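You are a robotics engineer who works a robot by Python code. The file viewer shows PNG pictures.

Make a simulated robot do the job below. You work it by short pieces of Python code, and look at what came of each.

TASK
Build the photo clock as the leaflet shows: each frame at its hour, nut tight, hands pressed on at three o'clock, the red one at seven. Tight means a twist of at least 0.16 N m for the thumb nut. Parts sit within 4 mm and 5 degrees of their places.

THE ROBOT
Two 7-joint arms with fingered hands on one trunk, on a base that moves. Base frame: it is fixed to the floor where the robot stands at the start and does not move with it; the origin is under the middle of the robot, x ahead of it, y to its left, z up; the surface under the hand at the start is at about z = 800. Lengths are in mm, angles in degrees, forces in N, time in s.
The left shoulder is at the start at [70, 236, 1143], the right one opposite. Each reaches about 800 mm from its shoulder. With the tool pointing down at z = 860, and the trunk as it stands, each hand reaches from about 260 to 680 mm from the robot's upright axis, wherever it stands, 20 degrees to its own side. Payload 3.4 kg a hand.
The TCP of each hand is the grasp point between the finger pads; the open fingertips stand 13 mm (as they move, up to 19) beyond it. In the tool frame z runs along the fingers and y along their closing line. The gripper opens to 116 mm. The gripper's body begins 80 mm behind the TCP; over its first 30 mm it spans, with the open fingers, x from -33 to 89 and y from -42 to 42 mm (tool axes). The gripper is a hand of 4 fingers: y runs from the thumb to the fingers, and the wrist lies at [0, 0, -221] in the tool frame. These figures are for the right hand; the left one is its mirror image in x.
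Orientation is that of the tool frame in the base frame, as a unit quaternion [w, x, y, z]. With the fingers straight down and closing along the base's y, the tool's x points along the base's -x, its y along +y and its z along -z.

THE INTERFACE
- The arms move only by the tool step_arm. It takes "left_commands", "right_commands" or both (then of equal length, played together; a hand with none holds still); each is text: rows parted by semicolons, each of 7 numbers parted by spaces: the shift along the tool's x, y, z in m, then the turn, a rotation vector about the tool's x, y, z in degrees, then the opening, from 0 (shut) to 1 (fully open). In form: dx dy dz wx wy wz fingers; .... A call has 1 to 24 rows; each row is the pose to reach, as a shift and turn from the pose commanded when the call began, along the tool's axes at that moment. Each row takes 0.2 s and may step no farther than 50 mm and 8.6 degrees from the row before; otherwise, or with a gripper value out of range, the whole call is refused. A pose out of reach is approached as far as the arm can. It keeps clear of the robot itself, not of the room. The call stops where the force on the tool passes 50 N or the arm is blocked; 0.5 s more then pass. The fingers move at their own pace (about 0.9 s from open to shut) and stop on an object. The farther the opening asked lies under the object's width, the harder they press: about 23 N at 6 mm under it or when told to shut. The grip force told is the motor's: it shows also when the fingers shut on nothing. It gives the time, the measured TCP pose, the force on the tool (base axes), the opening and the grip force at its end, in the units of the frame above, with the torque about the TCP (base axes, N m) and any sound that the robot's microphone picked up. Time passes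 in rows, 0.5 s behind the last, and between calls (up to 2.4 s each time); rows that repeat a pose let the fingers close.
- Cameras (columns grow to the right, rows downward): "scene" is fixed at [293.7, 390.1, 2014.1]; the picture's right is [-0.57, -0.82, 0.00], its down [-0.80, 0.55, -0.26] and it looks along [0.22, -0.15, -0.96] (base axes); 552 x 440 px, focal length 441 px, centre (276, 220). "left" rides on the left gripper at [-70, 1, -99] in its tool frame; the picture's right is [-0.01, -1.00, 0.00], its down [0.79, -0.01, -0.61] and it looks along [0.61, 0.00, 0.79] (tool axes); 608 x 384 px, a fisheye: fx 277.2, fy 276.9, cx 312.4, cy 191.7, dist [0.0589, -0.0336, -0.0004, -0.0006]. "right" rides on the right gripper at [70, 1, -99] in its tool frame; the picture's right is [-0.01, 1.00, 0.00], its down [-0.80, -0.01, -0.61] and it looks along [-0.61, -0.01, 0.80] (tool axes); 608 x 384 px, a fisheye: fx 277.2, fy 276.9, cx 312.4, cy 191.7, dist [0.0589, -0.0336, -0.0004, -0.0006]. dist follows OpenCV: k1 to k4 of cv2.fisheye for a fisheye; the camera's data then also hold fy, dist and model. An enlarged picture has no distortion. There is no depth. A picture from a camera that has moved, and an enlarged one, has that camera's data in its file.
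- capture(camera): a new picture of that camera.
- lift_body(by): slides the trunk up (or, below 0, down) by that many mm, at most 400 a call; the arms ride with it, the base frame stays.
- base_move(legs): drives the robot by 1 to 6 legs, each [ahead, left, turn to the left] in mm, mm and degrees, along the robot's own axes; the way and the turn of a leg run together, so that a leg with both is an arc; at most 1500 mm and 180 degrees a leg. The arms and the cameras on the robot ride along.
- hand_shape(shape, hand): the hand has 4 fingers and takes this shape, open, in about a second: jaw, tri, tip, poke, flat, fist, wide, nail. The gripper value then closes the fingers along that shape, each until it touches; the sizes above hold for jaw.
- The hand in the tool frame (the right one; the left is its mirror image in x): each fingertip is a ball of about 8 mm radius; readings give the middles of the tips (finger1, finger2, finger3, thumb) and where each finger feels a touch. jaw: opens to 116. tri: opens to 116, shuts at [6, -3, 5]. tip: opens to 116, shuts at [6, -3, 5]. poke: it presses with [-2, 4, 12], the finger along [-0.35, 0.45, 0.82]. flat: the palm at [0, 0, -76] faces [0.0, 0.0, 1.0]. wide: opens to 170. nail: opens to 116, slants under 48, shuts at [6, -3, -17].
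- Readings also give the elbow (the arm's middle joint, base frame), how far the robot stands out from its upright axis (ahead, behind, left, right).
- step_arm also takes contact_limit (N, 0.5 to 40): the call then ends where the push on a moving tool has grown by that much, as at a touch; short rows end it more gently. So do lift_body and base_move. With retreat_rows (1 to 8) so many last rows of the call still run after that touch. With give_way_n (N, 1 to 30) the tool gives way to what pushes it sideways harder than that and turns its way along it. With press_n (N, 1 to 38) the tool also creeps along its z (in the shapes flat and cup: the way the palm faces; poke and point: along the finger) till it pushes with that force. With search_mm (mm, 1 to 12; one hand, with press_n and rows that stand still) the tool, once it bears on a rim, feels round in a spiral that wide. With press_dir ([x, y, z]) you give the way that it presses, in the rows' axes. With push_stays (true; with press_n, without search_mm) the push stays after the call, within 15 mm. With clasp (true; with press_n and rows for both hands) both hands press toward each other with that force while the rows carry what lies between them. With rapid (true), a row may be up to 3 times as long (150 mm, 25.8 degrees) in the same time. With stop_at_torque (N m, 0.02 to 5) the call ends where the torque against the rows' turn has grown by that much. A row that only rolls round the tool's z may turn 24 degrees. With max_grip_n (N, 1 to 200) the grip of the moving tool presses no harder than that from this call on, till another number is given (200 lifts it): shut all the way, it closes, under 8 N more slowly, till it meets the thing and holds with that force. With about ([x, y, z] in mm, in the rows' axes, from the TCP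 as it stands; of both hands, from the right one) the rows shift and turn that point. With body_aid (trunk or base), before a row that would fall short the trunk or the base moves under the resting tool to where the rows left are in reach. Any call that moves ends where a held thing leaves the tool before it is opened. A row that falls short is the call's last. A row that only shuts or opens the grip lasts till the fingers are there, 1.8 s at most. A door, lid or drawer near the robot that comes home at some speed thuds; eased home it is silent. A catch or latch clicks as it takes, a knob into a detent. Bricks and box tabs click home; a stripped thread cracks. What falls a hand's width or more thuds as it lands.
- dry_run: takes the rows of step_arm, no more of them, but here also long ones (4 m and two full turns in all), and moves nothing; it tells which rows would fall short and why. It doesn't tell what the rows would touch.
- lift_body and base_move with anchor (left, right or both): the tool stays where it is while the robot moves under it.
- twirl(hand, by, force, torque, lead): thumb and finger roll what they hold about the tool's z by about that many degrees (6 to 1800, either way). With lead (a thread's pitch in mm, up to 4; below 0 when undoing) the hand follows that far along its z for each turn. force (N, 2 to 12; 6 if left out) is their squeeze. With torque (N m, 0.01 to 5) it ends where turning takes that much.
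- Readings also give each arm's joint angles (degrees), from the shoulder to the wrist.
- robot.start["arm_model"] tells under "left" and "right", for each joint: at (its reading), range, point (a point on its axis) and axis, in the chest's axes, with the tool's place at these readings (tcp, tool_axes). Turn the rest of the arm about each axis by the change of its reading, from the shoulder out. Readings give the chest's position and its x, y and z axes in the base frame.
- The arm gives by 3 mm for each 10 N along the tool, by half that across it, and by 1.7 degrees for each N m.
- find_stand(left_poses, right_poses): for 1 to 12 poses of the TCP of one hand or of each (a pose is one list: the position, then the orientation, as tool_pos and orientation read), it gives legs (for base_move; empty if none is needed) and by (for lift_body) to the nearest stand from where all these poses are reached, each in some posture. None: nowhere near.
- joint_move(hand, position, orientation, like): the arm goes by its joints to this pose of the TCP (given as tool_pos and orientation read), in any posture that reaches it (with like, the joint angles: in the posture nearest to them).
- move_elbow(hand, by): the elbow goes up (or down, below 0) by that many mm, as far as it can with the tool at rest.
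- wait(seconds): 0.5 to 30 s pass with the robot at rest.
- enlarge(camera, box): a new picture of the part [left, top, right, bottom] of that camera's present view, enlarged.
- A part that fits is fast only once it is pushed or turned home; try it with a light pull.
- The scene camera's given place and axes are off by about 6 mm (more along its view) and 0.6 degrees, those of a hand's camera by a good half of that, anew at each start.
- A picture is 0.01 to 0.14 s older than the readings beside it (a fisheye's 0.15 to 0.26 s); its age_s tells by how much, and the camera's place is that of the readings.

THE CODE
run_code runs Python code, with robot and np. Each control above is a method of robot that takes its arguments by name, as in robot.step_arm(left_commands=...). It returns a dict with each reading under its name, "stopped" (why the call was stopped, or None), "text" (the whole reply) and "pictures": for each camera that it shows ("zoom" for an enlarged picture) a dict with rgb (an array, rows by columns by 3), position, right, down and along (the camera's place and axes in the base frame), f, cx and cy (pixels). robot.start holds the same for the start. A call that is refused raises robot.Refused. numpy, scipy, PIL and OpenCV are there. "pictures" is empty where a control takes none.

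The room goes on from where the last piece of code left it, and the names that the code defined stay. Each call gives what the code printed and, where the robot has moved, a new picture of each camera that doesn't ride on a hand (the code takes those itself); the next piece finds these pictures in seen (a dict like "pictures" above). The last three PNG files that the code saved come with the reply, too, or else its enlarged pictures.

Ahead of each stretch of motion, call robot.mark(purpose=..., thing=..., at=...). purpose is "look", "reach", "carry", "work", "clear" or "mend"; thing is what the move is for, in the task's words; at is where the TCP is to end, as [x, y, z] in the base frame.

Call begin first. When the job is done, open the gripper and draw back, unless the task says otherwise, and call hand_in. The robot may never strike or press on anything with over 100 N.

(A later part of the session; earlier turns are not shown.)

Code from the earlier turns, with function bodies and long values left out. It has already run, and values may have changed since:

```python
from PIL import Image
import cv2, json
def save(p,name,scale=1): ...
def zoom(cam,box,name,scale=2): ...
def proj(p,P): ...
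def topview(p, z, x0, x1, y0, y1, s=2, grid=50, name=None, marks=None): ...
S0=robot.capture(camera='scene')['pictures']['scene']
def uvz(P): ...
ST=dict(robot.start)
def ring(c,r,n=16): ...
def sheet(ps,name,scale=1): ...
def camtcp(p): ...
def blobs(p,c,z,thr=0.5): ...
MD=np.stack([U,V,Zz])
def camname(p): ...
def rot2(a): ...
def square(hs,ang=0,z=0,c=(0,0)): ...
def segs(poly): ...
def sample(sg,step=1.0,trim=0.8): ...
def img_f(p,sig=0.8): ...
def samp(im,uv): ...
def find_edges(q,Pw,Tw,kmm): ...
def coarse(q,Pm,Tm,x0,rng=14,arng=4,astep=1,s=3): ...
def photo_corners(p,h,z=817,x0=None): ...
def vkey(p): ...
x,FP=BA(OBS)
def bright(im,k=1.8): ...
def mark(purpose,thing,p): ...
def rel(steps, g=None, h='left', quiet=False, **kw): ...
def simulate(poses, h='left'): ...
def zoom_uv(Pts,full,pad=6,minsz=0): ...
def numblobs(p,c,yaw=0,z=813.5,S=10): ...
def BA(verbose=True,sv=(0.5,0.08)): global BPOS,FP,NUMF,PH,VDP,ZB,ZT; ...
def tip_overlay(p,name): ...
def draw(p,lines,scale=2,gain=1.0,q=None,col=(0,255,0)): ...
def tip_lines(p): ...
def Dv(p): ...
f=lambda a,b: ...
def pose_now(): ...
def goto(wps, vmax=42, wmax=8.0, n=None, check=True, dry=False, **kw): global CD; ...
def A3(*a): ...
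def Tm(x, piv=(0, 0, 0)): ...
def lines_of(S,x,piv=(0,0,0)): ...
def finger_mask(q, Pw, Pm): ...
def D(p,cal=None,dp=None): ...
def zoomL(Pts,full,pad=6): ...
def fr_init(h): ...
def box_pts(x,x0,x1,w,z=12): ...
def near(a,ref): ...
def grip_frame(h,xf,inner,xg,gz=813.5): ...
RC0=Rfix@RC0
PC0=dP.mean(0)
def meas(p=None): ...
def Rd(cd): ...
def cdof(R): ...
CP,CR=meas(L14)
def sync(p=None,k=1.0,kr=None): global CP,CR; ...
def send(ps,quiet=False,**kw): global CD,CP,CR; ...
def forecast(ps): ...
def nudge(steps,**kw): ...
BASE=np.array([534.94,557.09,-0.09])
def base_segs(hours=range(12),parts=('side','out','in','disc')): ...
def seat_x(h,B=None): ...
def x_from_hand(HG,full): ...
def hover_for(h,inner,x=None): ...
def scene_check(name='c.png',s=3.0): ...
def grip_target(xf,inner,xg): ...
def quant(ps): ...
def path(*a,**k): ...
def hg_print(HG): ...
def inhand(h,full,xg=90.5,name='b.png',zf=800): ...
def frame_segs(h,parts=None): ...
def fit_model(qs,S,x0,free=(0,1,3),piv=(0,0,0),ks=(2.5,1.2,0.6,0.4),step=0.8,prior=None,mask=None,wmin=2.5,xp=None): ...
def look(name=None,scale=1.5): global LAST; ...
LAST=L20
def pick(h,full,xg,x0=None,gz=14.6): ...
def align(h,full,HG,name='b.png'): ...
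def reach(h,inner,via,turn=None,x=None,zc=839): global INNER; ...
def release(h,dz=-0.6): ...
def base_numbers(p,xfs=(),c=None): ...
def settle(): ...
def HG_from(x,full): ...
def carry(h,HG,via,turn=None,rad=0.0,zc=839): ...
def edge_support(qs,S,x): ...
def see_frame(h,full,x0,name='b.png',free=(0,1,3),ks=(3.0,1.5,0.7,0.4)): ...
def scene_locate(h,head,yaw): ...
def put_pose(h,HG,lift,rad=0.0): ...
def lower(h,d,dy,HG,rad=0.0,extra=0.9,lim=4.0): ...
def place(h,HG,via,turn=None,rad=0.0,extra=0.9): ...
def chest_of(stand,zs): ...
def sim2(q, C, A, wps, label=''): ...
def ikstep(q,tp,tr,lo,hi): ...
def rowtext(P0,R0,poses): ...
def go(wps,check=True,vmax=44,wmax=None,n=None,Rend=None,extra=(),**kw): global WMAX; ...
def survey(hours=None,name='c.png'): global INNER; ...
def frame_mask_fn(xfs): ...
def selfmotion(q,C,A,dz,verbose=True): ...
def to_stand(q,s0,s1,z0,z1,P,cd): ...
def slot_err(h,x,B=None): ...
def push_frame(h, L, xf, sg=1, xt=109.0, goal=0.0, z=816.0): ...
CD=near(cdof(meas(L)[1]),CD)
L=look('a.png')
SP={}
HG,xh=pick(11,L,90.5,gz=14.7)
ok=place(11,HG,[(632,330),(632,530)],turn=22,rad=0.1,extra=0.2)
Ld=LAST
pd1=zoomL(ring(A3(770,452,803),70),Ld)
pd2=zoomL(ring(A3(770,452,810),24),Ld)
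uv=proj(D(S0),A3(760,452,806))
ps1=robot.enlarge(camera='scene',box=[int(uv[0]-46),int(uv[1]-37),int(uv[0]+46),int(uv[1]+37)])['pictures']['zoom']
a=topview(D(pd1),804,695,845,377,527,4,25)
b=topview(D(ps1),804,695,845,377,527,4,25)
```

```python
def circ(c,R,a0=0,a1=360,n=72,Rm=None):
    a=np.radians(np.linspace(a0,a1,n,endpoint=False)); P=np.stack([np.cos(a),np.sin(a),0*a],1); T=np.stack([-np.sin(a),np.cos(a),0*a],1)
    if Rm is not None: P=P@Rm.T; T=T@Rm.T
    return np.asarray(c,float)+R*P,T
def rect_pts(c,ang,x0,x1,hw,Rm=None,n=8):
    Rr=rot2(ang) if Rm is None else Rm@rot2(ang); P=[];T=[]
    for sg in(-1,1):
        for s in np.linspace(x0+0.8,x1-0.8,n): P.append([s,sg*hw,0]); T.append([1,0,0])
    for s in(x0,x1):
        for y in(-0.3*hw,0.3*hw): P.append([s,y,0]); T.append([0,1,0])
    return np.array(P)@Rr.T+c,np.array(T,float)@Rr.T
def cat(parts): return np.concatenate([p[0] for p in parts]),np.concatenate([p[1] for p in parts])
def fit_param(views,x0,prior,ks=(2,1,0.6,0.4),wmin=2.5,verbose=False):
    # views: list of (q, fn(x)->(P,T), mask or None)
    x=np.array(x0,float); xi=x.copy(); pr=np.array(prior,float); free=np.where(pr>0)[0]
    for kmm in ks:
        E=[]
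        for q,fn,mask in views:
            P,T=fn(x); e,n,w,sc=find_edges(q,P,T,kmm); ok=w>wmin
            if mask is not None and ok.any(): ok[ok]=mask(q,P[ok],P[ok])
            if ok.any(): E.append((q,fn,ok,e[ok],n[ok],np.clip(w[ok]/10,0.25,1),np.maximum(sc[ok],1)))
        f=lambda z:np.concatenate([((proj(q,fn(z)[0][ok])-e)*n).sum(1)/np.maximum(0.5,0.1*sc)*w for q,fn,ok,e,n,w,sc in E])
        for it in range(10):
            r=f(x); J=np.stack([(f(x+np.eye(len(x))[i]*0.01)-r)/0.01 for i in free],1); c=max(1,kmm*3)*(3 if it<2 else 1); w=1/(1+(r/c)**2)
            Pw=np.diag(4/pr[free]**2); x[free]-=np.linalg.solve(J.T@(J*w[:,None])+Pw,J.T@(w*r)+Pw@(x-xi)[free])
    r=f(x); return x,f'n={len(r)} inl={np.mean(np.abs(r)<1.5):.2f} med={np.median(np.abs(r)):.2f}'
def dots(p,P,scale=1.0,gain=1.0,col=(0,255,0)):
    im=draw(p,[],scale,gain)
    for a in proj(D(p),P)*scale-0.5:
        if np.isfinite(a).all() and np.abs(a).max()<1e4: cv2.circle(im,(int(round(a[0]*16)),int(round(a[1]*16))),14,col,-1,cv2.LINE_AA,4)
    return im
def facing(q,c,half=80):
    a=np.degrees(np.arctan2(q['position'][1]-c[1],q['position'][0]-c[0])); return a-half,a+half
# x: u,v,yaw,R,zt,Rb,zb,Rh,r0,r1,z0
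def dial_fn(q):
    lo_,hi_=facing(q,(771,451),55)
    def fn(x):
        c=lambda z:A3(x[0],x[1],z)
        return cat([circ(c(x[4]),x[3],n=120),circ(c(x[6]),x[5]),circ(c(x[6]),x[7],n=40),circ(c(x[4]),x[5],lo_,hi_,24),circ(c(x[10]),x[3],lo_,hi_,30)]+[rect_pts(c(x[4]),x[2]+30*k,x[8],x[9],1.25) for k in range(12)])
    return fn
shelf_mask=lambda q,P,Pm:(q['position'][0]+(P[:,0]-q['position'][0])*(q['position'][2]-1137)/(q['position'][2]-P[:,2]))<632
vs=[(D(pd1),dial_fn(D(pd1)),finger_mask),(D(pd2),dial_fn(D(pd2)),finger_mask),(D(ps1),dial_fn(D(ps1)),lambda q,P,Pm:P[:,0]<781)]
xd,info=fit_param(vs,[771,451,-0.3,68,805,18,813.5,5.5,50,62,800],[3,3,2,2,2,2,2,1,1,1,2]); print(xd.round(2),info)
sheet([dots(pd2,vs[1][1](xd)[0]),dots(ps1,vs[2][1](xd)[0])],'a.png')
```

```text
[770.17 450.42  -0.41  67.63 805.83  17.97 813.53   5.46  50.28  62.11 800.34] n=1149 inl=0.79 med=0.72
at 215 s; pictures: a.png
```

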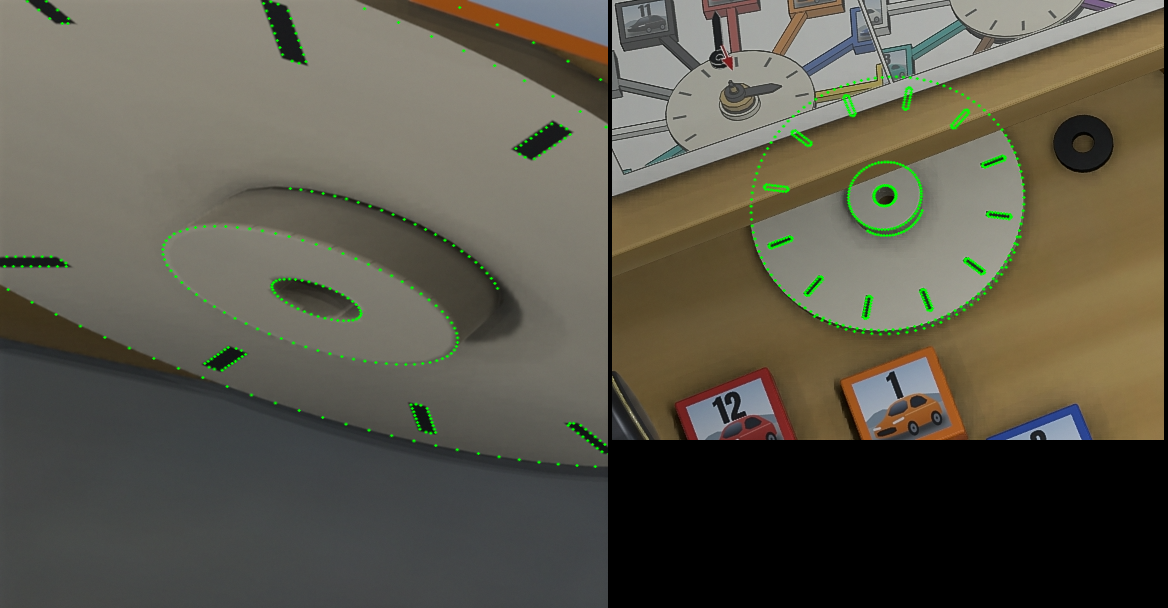

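```python
def fakecam(P,cd,full=None):
    full=full or Ld; R=MD.T@Rd(cd); Rc=R@RC0; p={k:v for k,v in full.items() if k!='cache'}
    p['position']=MD.T@np.array(P,float)+R@PC0; p['right'],p['down'],p['along']=Rc[:,0],Rc[:,1],Rc[:,2]; return p
pf=fakecam((589.24,490.9,844.13),-149.99); q=D(pf)
for z in(814,830,840,845,850,855,860,865,870): print(z,(proj(q,A3(BASE[0],BASE[1],z))*1.5).round())
uv=proj(D(S0),A3(BASE[0],BASE[1],840)); p=robot.enlarge(camera='scene',box=[int(uv[0]-20),int(uv[1]-16),int(uv[0]+20),int(uv[1]+16)])['pictures']['zoom']
Image.fromarray(draw(p,[],2,1.3)).save('a.png')
b=zoom('scene',[112,32,160,72],'b.png',1.5); c=zoom('scene',[275,35,325,75],'c.png',1.5)
```

```text
814 [697. 192.]
830 [718. 213.]
840 [733. 228.]
845 [740. 237.]
850 [749. 246.]
855 [757. 255.]
860 [766. 265.]
865 [775. 276.]
870 [785. 287.]
at 215 s; pictures: a.png, b.png, c.png
```

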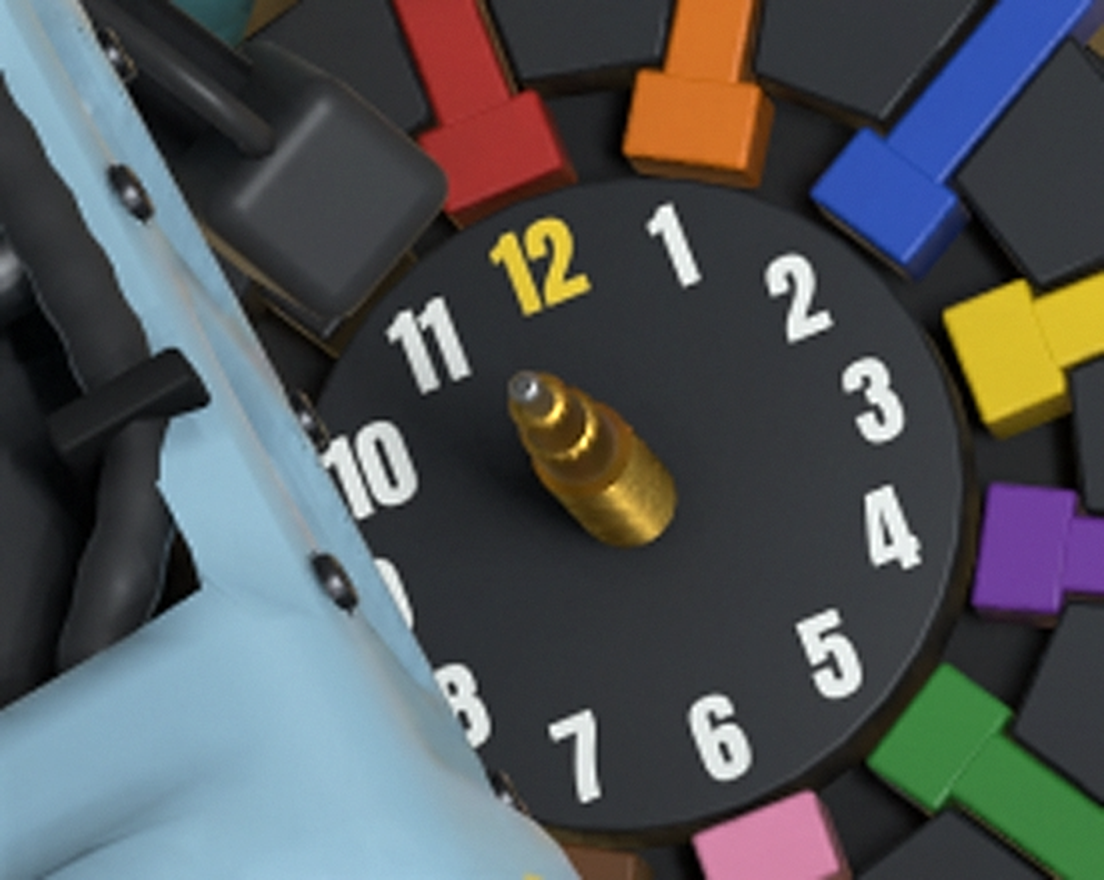

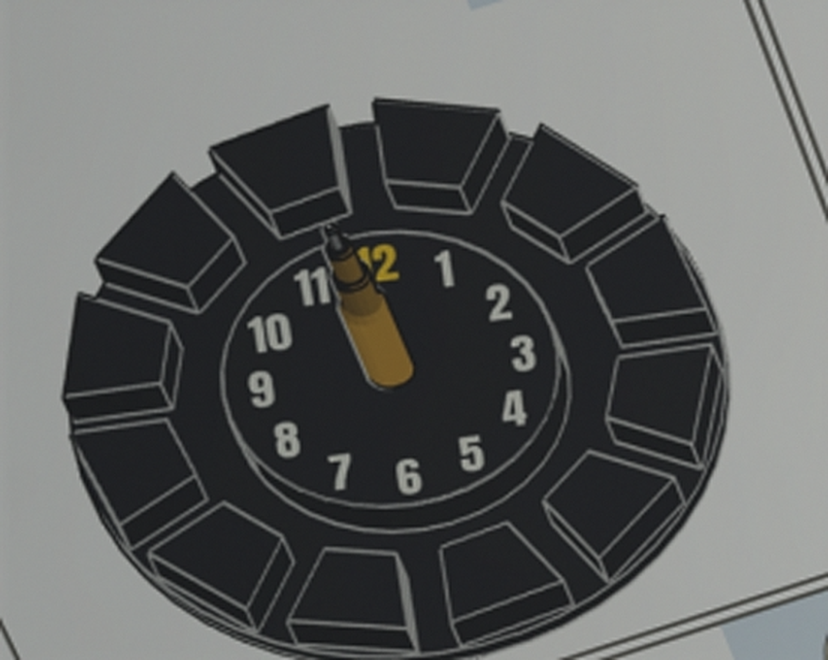

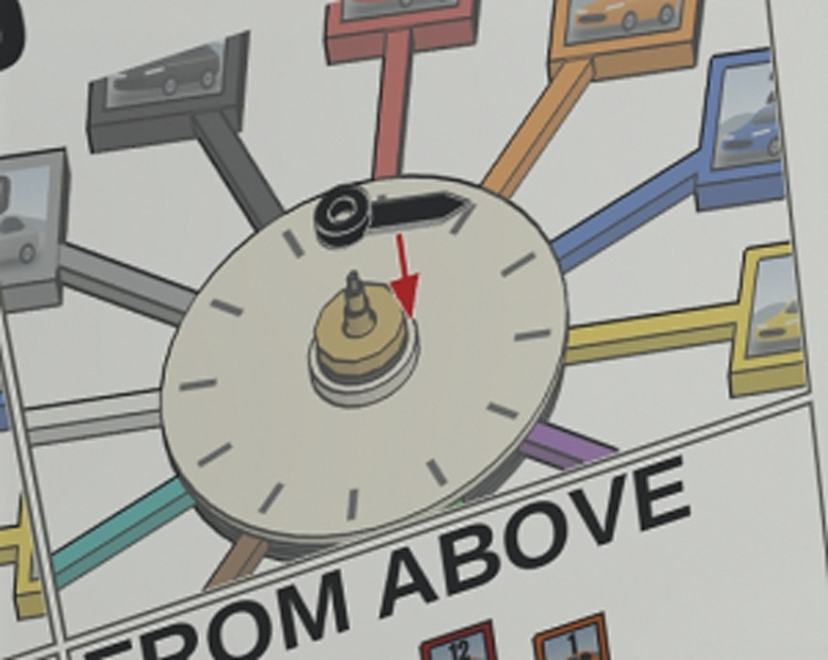

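```python
release(11,0.0)
mark('reach','dial',(xd[0],xd[1],819.3))
r=go([(CP[0]+1,CP[1]-1,831,CD,0.2),(690,528,839,-150,0.3),(xd[0],xd[1],837,-150,0.32),(xd[0],xd[1],833,-150,0.32)])
settle(); L=look('a.png')
DG=dict(R=67.7,zt=5.8,Rb=18.0,zb=13.6,Rh=5.47)
def dial_pose_fn(q,c0):
    lo_,hi_=facing(q,c0,55)
    def fn(x):
        Rm,t=Tm(x); c=lambda z:Rm@A3(0,0,z)+t; Rn=Rm@rot2(-x[3])
        return cat([circ(c(DG['zt']),DG['R'],n=120,Rm=Rn),circ(c(DG['zb']),DG['Rb'],Rm=Rn),circ(c(DG['zb']),DG['Rh'],n=60,Rm=Rn),circ(c(DG['zt']),DG['Rb'],lo_,hi_,24,Rm=Rn)]+[rect_pts(c(DG['zt']),30*k,50.2,62.1,1.25,Rm) for k in range(12)])
    return fn
def see_dial(L,x0,prior=(3,3,2,3,1.5,1.5),ks=(2,1,0.6,0.4),name='b.png'):
    c=A3(*x0[:3]); p1=zoomL(ring(c+[0,0,6],69),L); p2=zoomL(ring(c+[0,0,10],22),L)
    vs=[(D(p),dial_pose_fn(D(p),c),finger_mask) for p in(p1,p2)]
    x,info=fit_param(vs,x0,prior,ks); print('dial',x.round(2),info)
    sheet([dots(p,v[1](x)[0]) for p,v in zip((p1,p2),vs)],name); return x
xdl=see_dial(L,np.array([xd[0],xd[1],800,xd[2],0,0]),(3,3,2,3,0,0))
print(ST['left_fingertips']); survey()
```

```text
let go 22.3 [1.3, 0.2, 3.1] None
forecast: rows 10 shelf clearance 20 at [ 642.  521. 1063.] max v 637 q7 -69..-51 end q [ 56.  78. -43.  63.  78. -99. -51.] elbow [ 468.  469. 1015.] err 0.0
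t=219.2 stop=None uvz=[769.94 449.52 832.  ] cd=-149.86 tilt=0.00 w=37.1 gf=0.0 F=[-0.1, 0.4, 0.4] T=[0.01, -0.04, 0.01]
   q [54.3, 78.8, -42.4, 64.3, 78.7, -98.2, -50.3] elbow [ 466.  474. 1016.] chest z 1041.2
   | left joints allow a turn about the tool's z of: [120.0, -220.0]
   cmd [770.17 450.42 833.  ] -150.0
look: tcp [769.53 449.44 832.05] cd -149.94 | off from commanded [-0.64 -0.98 -0.95] [ 0.03 -0.01  0.06]
dial [770.53 449.93 800.59  -0.28   0.     0.  ] n=582 inl=0.89 med=0.57
[[-19.0, 26.0, 5.7], [18.7, 26.3, 5.4], [18.7, -26.6, 5.5], [-17.6, -26.7, 4.2]]
base in scene [534.63 556.69  -0.51]
frame 12: head radial 0.4 across 2.4 turn 0.6  n=180 inl=1.00 med=0.20
frame 1: head radial 5.9 across -2.5 turn -3.9  n=98 inl=0.76 med=1.03
frame 2: head radial 0.3 across 0.9 turn 0.2  n=180 inl=1.00 med=0.13
frame 3: head radial 0.7 across 1.2 turn 0.3  n=177 inl=0.92 med=0.22
frame 4: head radial 6.1 across 0.3 turn -3.9  n=91 inl=0.68 med=1.05
frame 5: head radial 0.6 across 3.4 turn 1.6  n=180 inl=1.00 med=0.21
frame 6: head radial -0.6 across -1.0 turn -0.7  n=180 inl=0.97 med=0.44
frame 7: head radial 0.3 across -1.4 turn -1.1  n=180 inl=1.00 med=0.17
frame 9: head radial -0.2 across 1.5 turn 0.4  n=180 inl=0.97 med=0.42
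frame 10: head radial 0.9 across -0.9 turn -1.1  n=177 inl=0.86 med=0.62
frame 8: head radial 0.1 across 1.2 turn 0.8  n=180 inl=0.99 med=0.31
frame 11: head radial 0.8 across 1.1 turn -0.1  n=180 inl=1.00 med=0.18
at 220 s; pictures: scene, a.png, b.png
```

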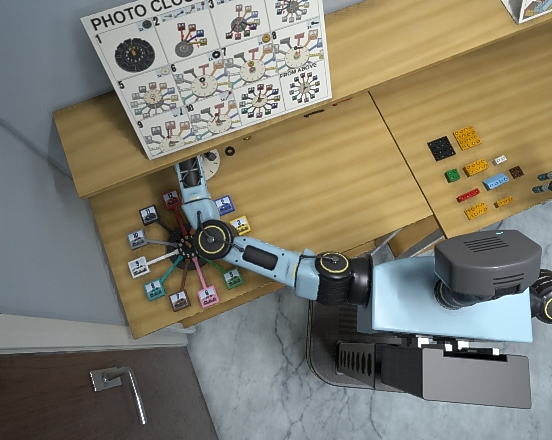

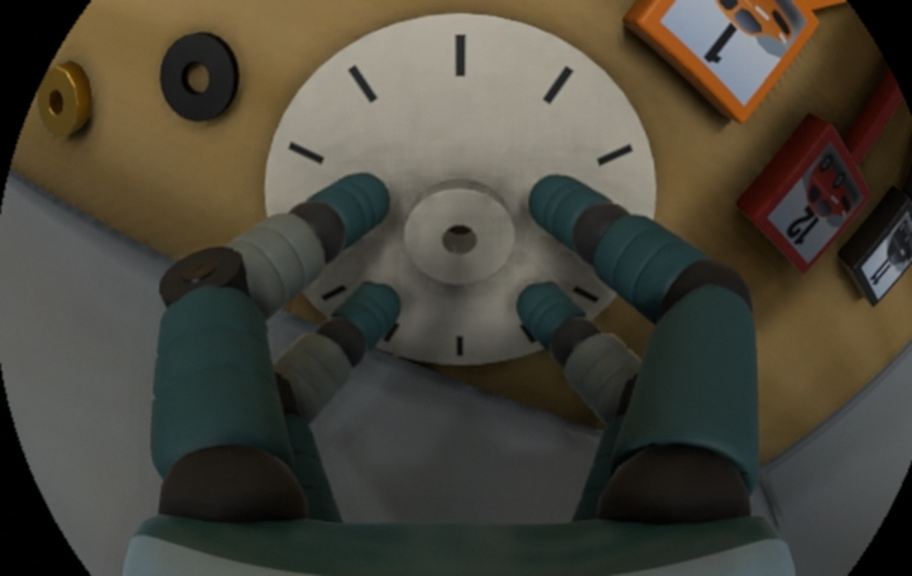

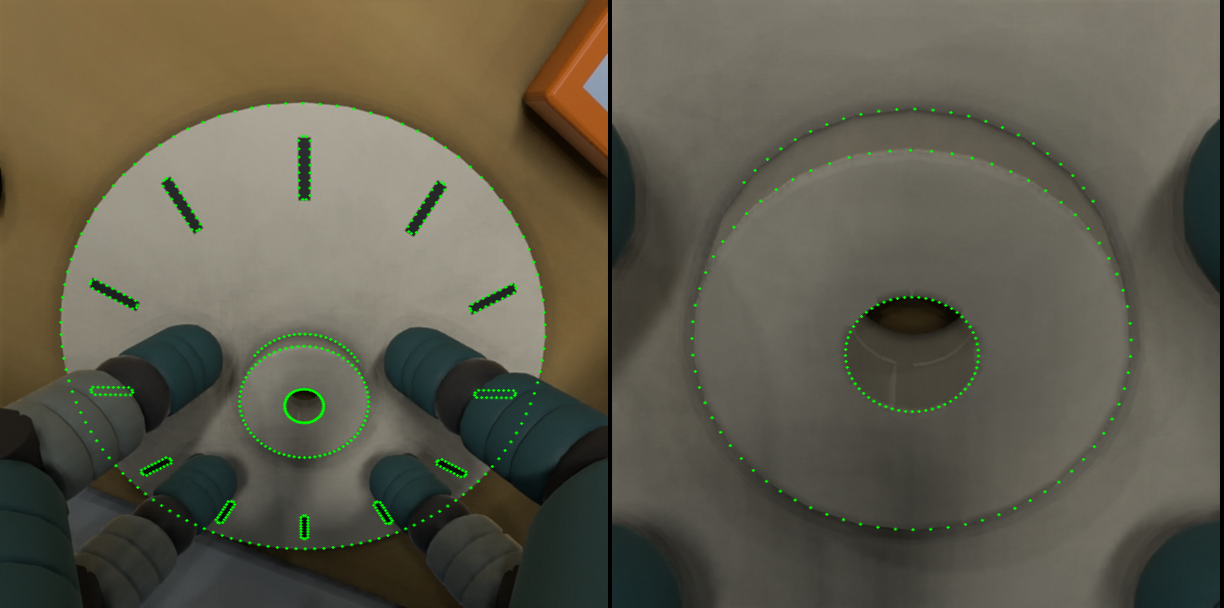

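```python
SP['washer3']=zoomL(ring(A3(763,349,802),20),L); SP['nut3']=zoomL(ring(A3(789,283,804),20),L)
uv=proj(D(S0),A3(770,320,804)); SP['wn_scene']=robot.enlarge(camera='scene',box=[int(uv[0]-30),int(uv[1]-24),int(uv[0]+30),int(uv[1]+24)])['pictures']['zoom']
sheet([SP['washer3'],SP['nut3']],'c.png')
Pc,Rc=camtcp(L); Pt=MD@Pc; d=A3(xdl[0],xdl[1],0)-Pt; d[2]=819.4-(0.5*(Pt[2]+meas()[0][2])); print(d)
T=CP+d
r=go([(T[0],T[1],T[2]+8,CD,0.32),(*T,CD,0.32)],vmax=8,check=False,contact_limit=3)
if not r['stopped'] or abs(CP[2]-819.4)<2:
    r=nudge([(0,0,0,0,0.0)],max_grip_n=16); print(ST['left_fingertips'])
    L=look('a.png'); xdl=see_dial(L,xdl)
```

```text
[  1.10999625   0.59903498 -12.61070822]
t=220.9 stop=None uvz=[771.17 450.49 818.6 ] cd=-149.86 tilt=0.00 w=37.1 gf=0.1 F=[1.3, -0.1, -0.6] T=[0.01, -0.01, -0.02]
   q [52.8, 78.7, -42.8, 63.8, 79.2, -96.2, -50.6] elbow [ 466.  474. 1016.] chest z 1041.2
   | left joints allow a turn about the tool's z of: [120.0, -220.0]
   cmd [771.28 451.02 820.39] -150.0
t=223.0 stop=None uvz=[771.13 450.18 821.6 ] cd=-149.97 tilt=0.23 w=9.2 gf=12.7 F=[1.1, -1.6, 4.9] T=[0.06, -0.08, -0.01]
   q [53.0, 78.7, -42.7, 63.9, 79.1, -96.4, -50.6] elbow [ 466.  474. 1016.] chest z 1041.2
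   | left_mean force: [0.22, -0.35, 1.61]
   | left_touch: [[-15.2, 6.1, 11.0], [14.7, 10.0, 11.0], [15.2, -10.0, 10.5], [-15.2, -7.0, 9.4]]
   | left joints allow a turn about the tool's z of: [120.0, -220.0]
   cmd [771.28 451.02 820.39] -150.0
[[-19.1, 7.5, 2.7], [18.8, 9.5, 3.2], [19.8, -11.5, 3.8], [-18.9, -8.1, 1.6]]
look: tcp [770.73 450.01 821.33] cd -149.99 | off from commanded [-0.55 -1.02  0.94] [ 0.05 -0.22  0.01]
dial [770.17 450.24 799.67   0.1   -0.04   0.03] n=361 inl=0.90 med=0.48
at 223 s; pictures: scene, c.png, a.png, b.png
```

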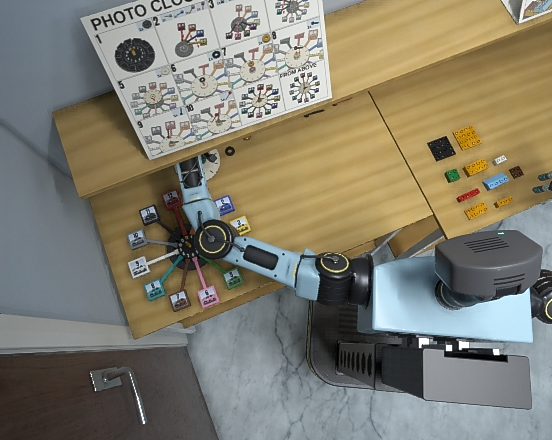

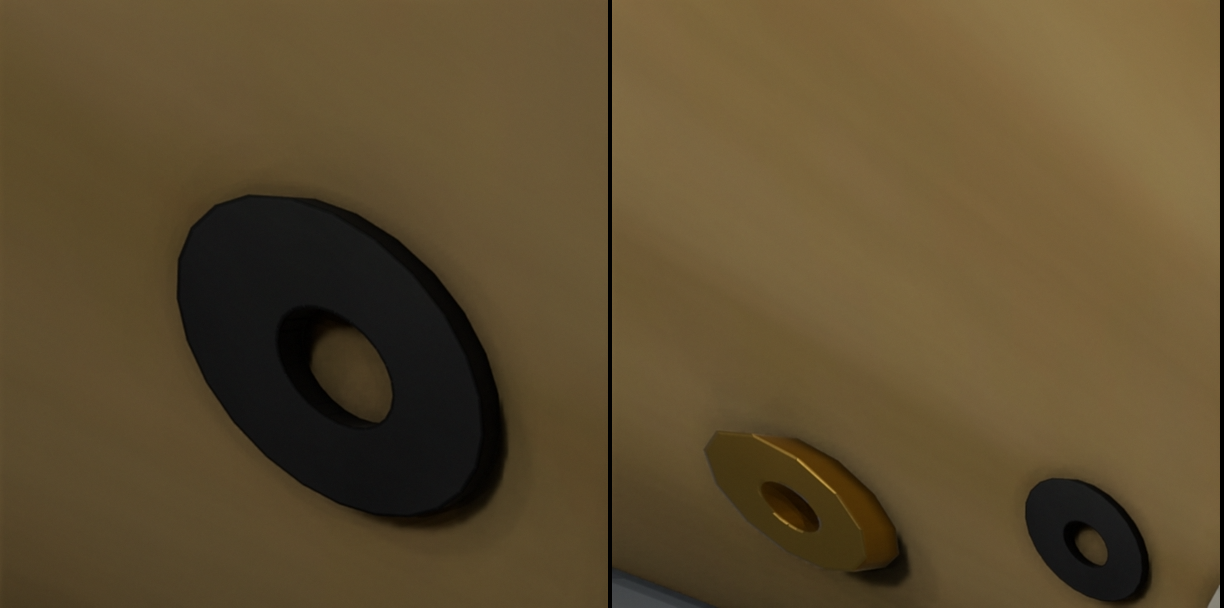

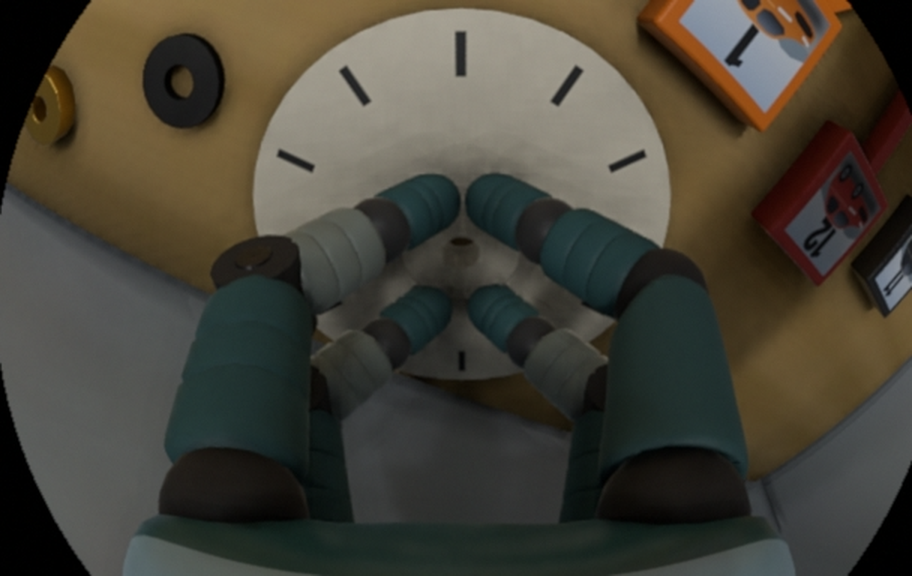

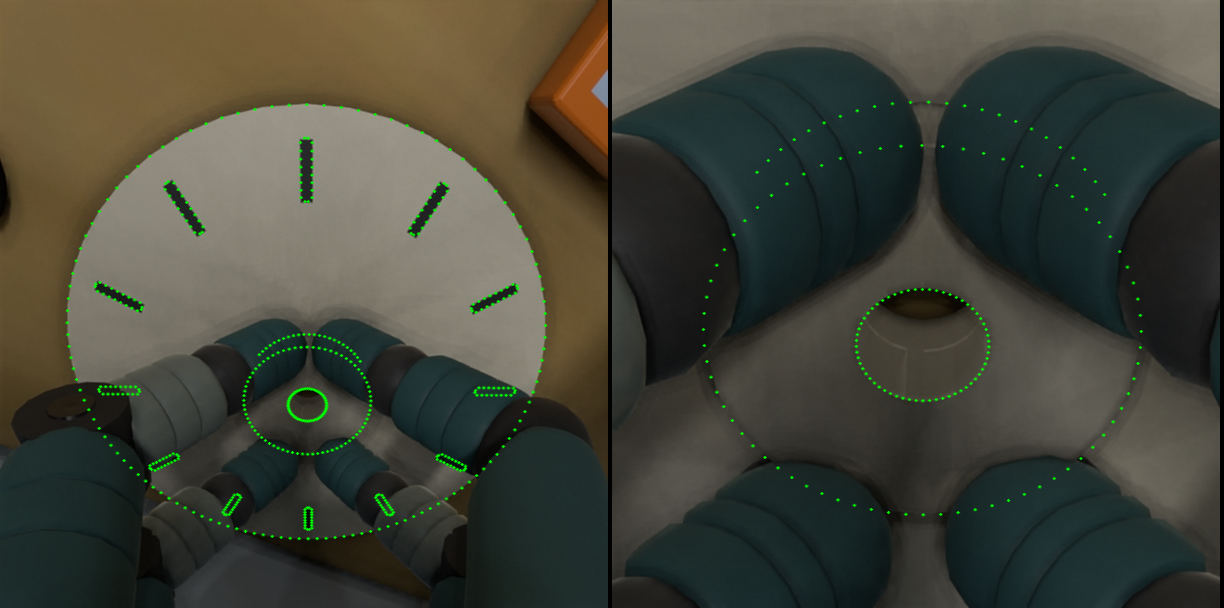

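```python
pr=robot.capture(camera='right')['pictures']['right']; save(pr,'a.png',1.5)
print(ST['right_fingertips'],ST['right_shape'],ST['right_gripper_width'],uvz(ST['right_tool_pos']))
p1=robot.enlarge(camera='left',box=[250,100,370,230])['pictures']['zoom']; save(p1,'b.png',1.5)
p2=robot.enlarge(camera='scene',box=[502,160,552,205])['pictures']['zoom']; save(p2,'c.png',1.5)
```

```text
[[19.0, 66.7, 5.0], [-18.3, 65.8, 4.9], [-18.5, -65.9, 5.1], [18.4, -66.4, 3.8]] jaw 115.8 [ 244.70124799 -350.55184957  992.1       ]
at 223 s; pictures: a.png, b.png, c.png
```

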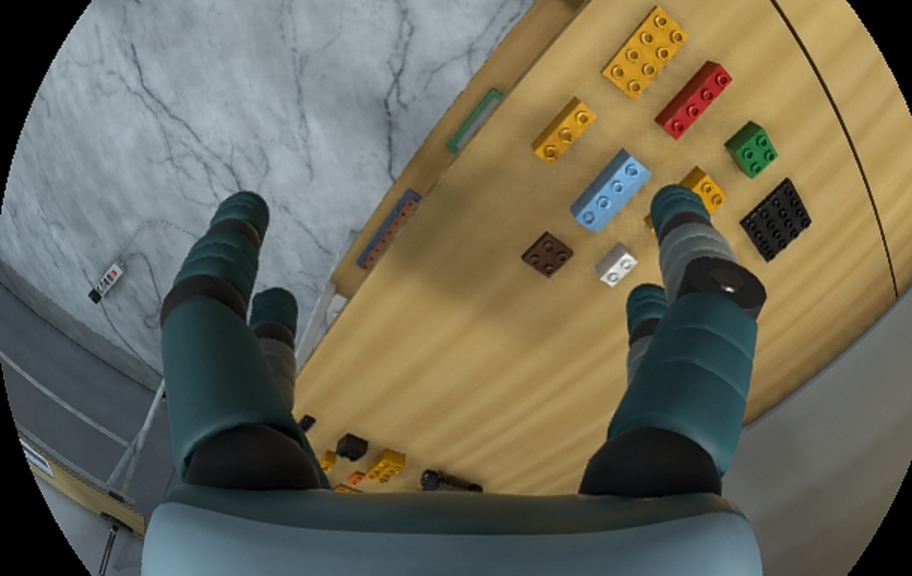

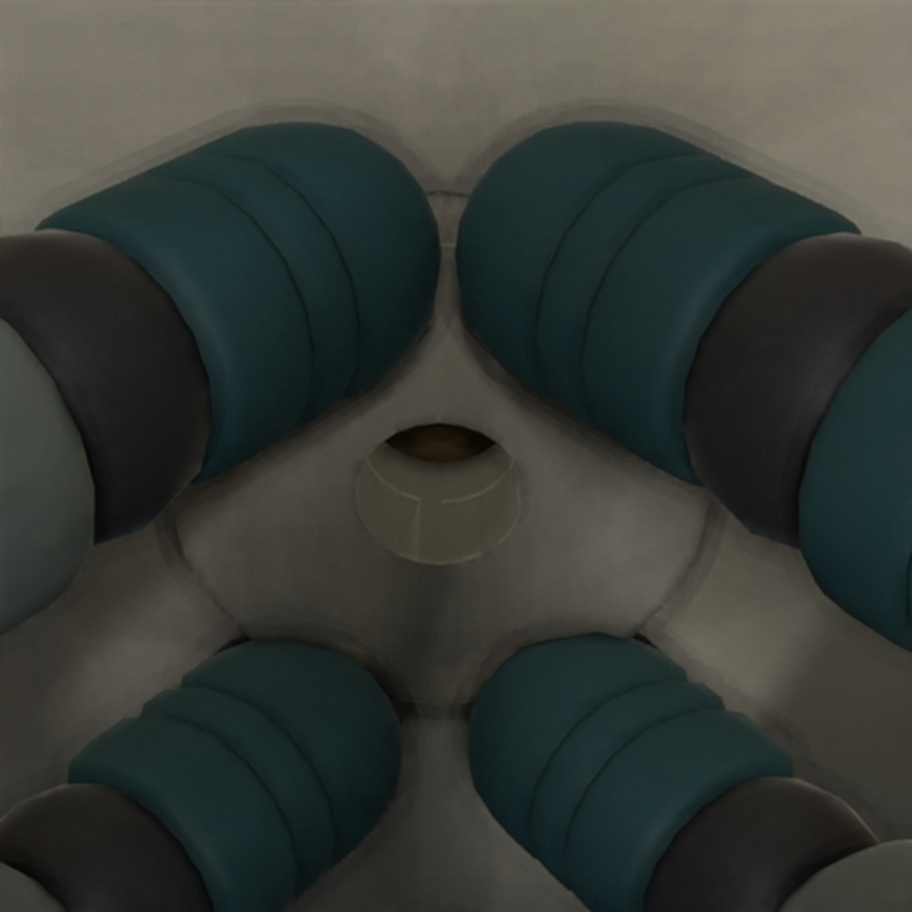

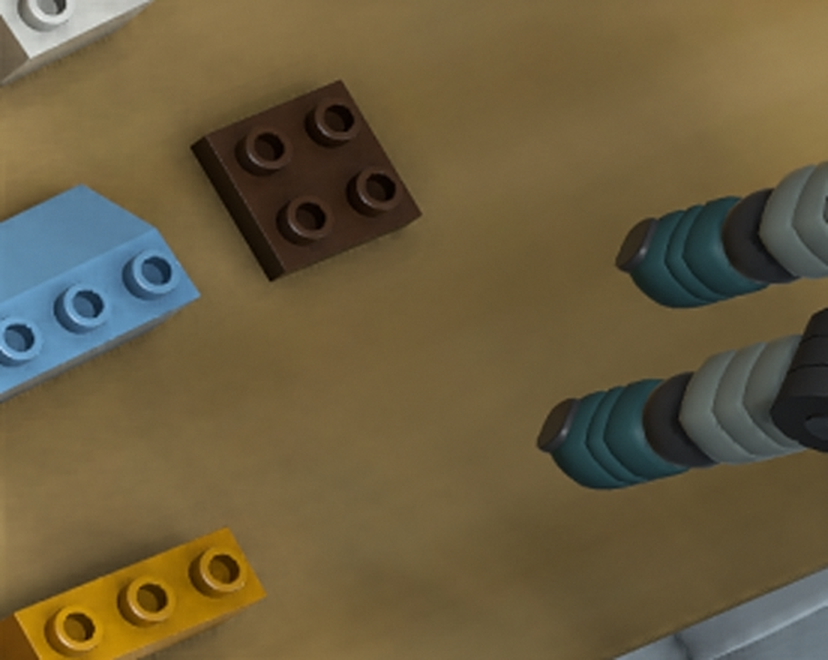

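```python
mark('mend','dial',(xdl[0]+16.5,xdl[1]+9.5,819))
Pc,Rc=camtcp(L); Pt=MD@Pc; Rt=MD@Rc
TP=A3(-19.0,-0.2,0)   # middle of the camera-side pair
d=A3(xdl[0],xdl[1],0)-(Pt+Rt@TP); d[2]=0; print(d)
r=nudge([(0,0,1.0,0,0.40),(d[0]*0.5,d[1]*0.5,1.5,0,0.40),(d[0],d[1],1.0,0,0.40),(d[0],d[1],0.5,0,0.40)],quiet=True)
r=nudge([(0,0,0,0,0.40)]*4,press_n=5); print(ST['left_fingertips'])
L=look('a.png'); xdl=see_dial(L,xdl); Pc,Rc=camtcp(L); print('dial in tool',((MD@Rc).T@(A3(*xdl[:3])-MD@Pc)).round(2))
```

```text
[16.17321145  9.63514096  0.        ]
t=225.2 stop=None uvz=[787.26 460.7  818.6 ] cd=-149.86 tilt=0.23 w=47.3 gf=0.0 F=[0.6, 0.1, 4.8] T=[-0.01, 0.0, -0.01]
   q [57.7, 73.4, -42.6, 54.6, 73.5, -97.6, -55.9] elbow [ 481.  456. 1005.] chest z 1040.9
   | left_mean force: [0.32, 0.03, 2.44]
   | left_touch: [[-18.4, 33.6, 13.4], -, [17.8, -33.7, 12.8], -]
   | left joints allow a turn about the tool's z of: [110.0, -230.0]
   cmd [787.45 460.66 818.6 ] -150.0
[[-19.5, 32.2, 5.0], [18.8, 31.5, 3.9], [19.2, -31.4, 4.2], [-18.1, -31.9, 4.1]]
look: tcp [785.94 460.82 818.09] cd -149.93 | off from commanded [-1.51  0.16 -0.51] [-0.19 -0.09  0.07]
dial [768.73 451.56 799.45  -0.6   -0.    -0.08] n=599 inl=0.86 med=0.58
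dial in tool [-19.08  -0.33  18.41]
at 225 s; pictures: scene, a.png, b.png
```

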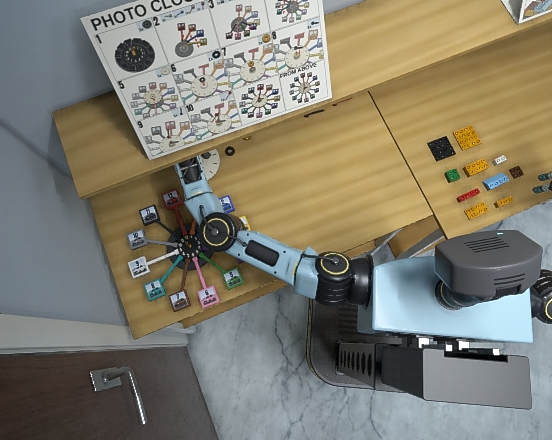

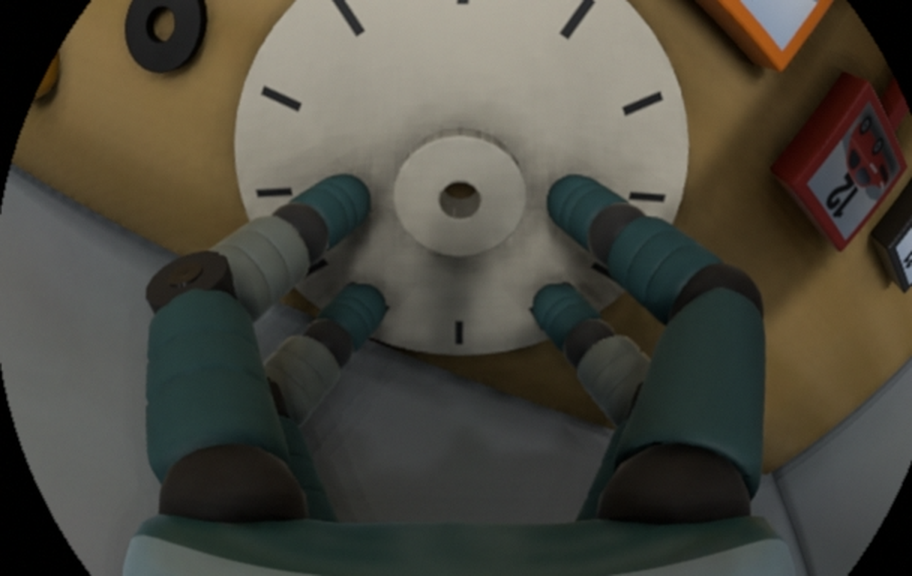

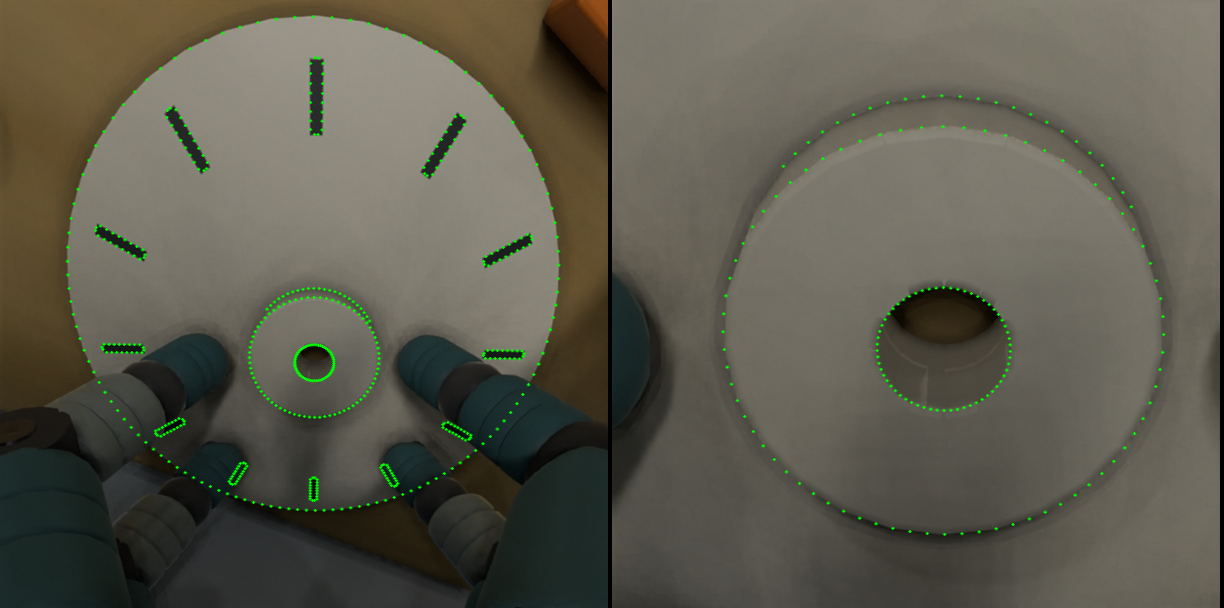

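```python
r=nudge([(0,0,0,0,0.24)]*2,press_n=5,max_grip_n=10); print(ST['left_fingertips'])
L=look('a.png'); xdl=see_dial(L,xdl); Pc,Rc=camtcp(L); print('dial in tool',((MD@Rc).T@(A3(*xdl[:3])-MD@Pc)).round(2))
```

```text
t=226.3 stop=None uvz=[785.83 460.21 819.  ] cd=-149.86 tilt=0.11 w=32.7 gf=10.4 F=[-0.6, 0.5, 4.6] T=[0.13, -0.03, 0.02]
   q [57.6, 73.5, -42.6, 54.7, 73.6, -97.7, -55.9] elbow [ 481.  455. 1006.] chest z 1040.8
   | left_mean force: [0.61, 0.23, 5.17]
   | left_touch: [[-18.3, 24.8, 12.1], -, [17.4, -24.4, 13.4], [-18.6, -16.3, 5.2]]
   | left joints allow a turn about the tool's z of: [110.0, -230.0]
   cmd [787.45 460.66 819.  ] -150.0
[[-18.8, 24.6, 3.7], [19.3, 21.6, 4.5], [18.9, -22.7, 4.7], [-17.6, -23.8, 4.0]]
look: tcp [785.01 461.05 818.19] cd -149.9 | off from commanded [-2.44  0.39 -0.81] [-0.11 -0.04  0.1 ]
dial [768.64 451.61 799.17  -0.59   0.06  -0.03] n=533 inl=0.90 med=0.56
dial in tool [-18.77   0.41  18.68]
at 226 s; pictures: scene, a.png, b.png
```

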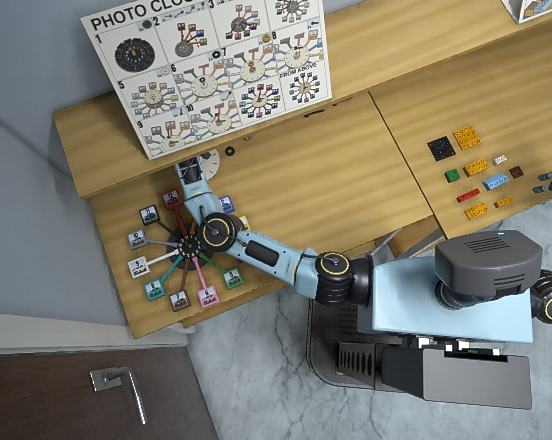

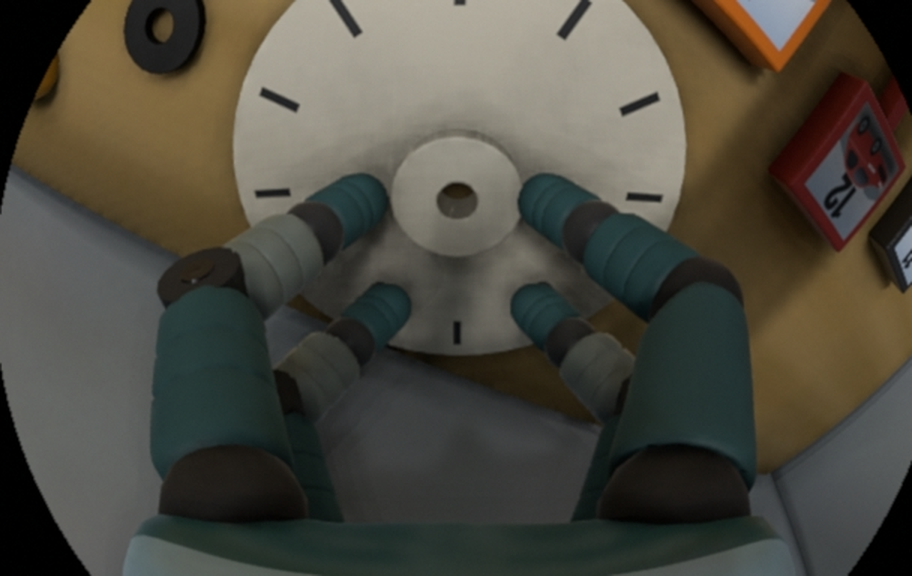

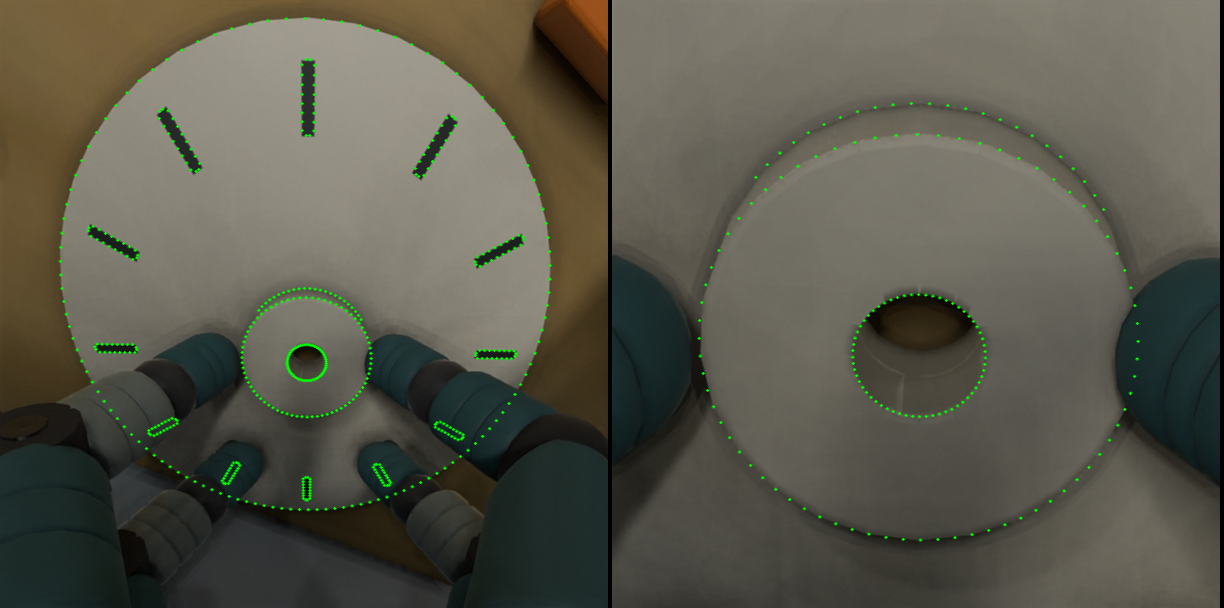

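```python
sync(L,1.0,0.3); CP[2]-=0.8
mark('carry','dial',(BASE[0]+16.4,BASE[1]+9.5,833))
r=nudge([(0,0,3,0),(0,0,9,0),(-1,0,15,0),(-2,0,18,0)]); print(ST['left_fingertips'])
L=look('a.png'); x0=xdl+[-2,0,16,0,0,0]; xdl=see_dial(L,x0,(3,3,3,3,3,3),ks=(3,2,1,0.6,0.4)); Pc,Rc=camtcp(L); print('dial in tool',((MD@Rc).T@(A3(*xdl[:3])-MD@Pc)).round(2))
```

```text
t=227.9 stop=stopped in row 4 (left hand): the held thing left the tool; the commanded pose is now the measured one uvz=[784.62 461.6  834.4 ] cd=-149.86 tilt=0.00 w=28.1 gf=0.0 F=[0.6, 0.5, 0.0] T=[0.03, 0.0, -0.02]
   q [59.5, 73.9, -42.0, 55.5, 72.7, -100.1, -55.6] elbow [ 482.  455. 1011.] chest z 1041.0
   | left joints allow a turn about the tool's z of: [110.0, -230.0]
   | stopped in row 4 (left hand): the held thing left the tool; the commanded pose is now the measured one
   cmd [784.62 461.6  834.4 ] -149.86
[[-18.9, 22.5, 5.1], [19.3, 21.6, 4.5], [18.5, -21.8, 4.9], [-19.0, -22.2, 3.8]]
look: tcp [785.05 461.34 834.57] cd -149.9 | off from commanded [ 0.42 -0.25  0.17] [ 0.02 -0.04  0.07]
dial [770.39 450.38 800.58   1.3   -0.36   0.35] n=532 inl=0.85 med=0.47
dial in tool [-18.32   1.92  34.05]
at 228 s; pictures: scene, a.png, b.png
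```

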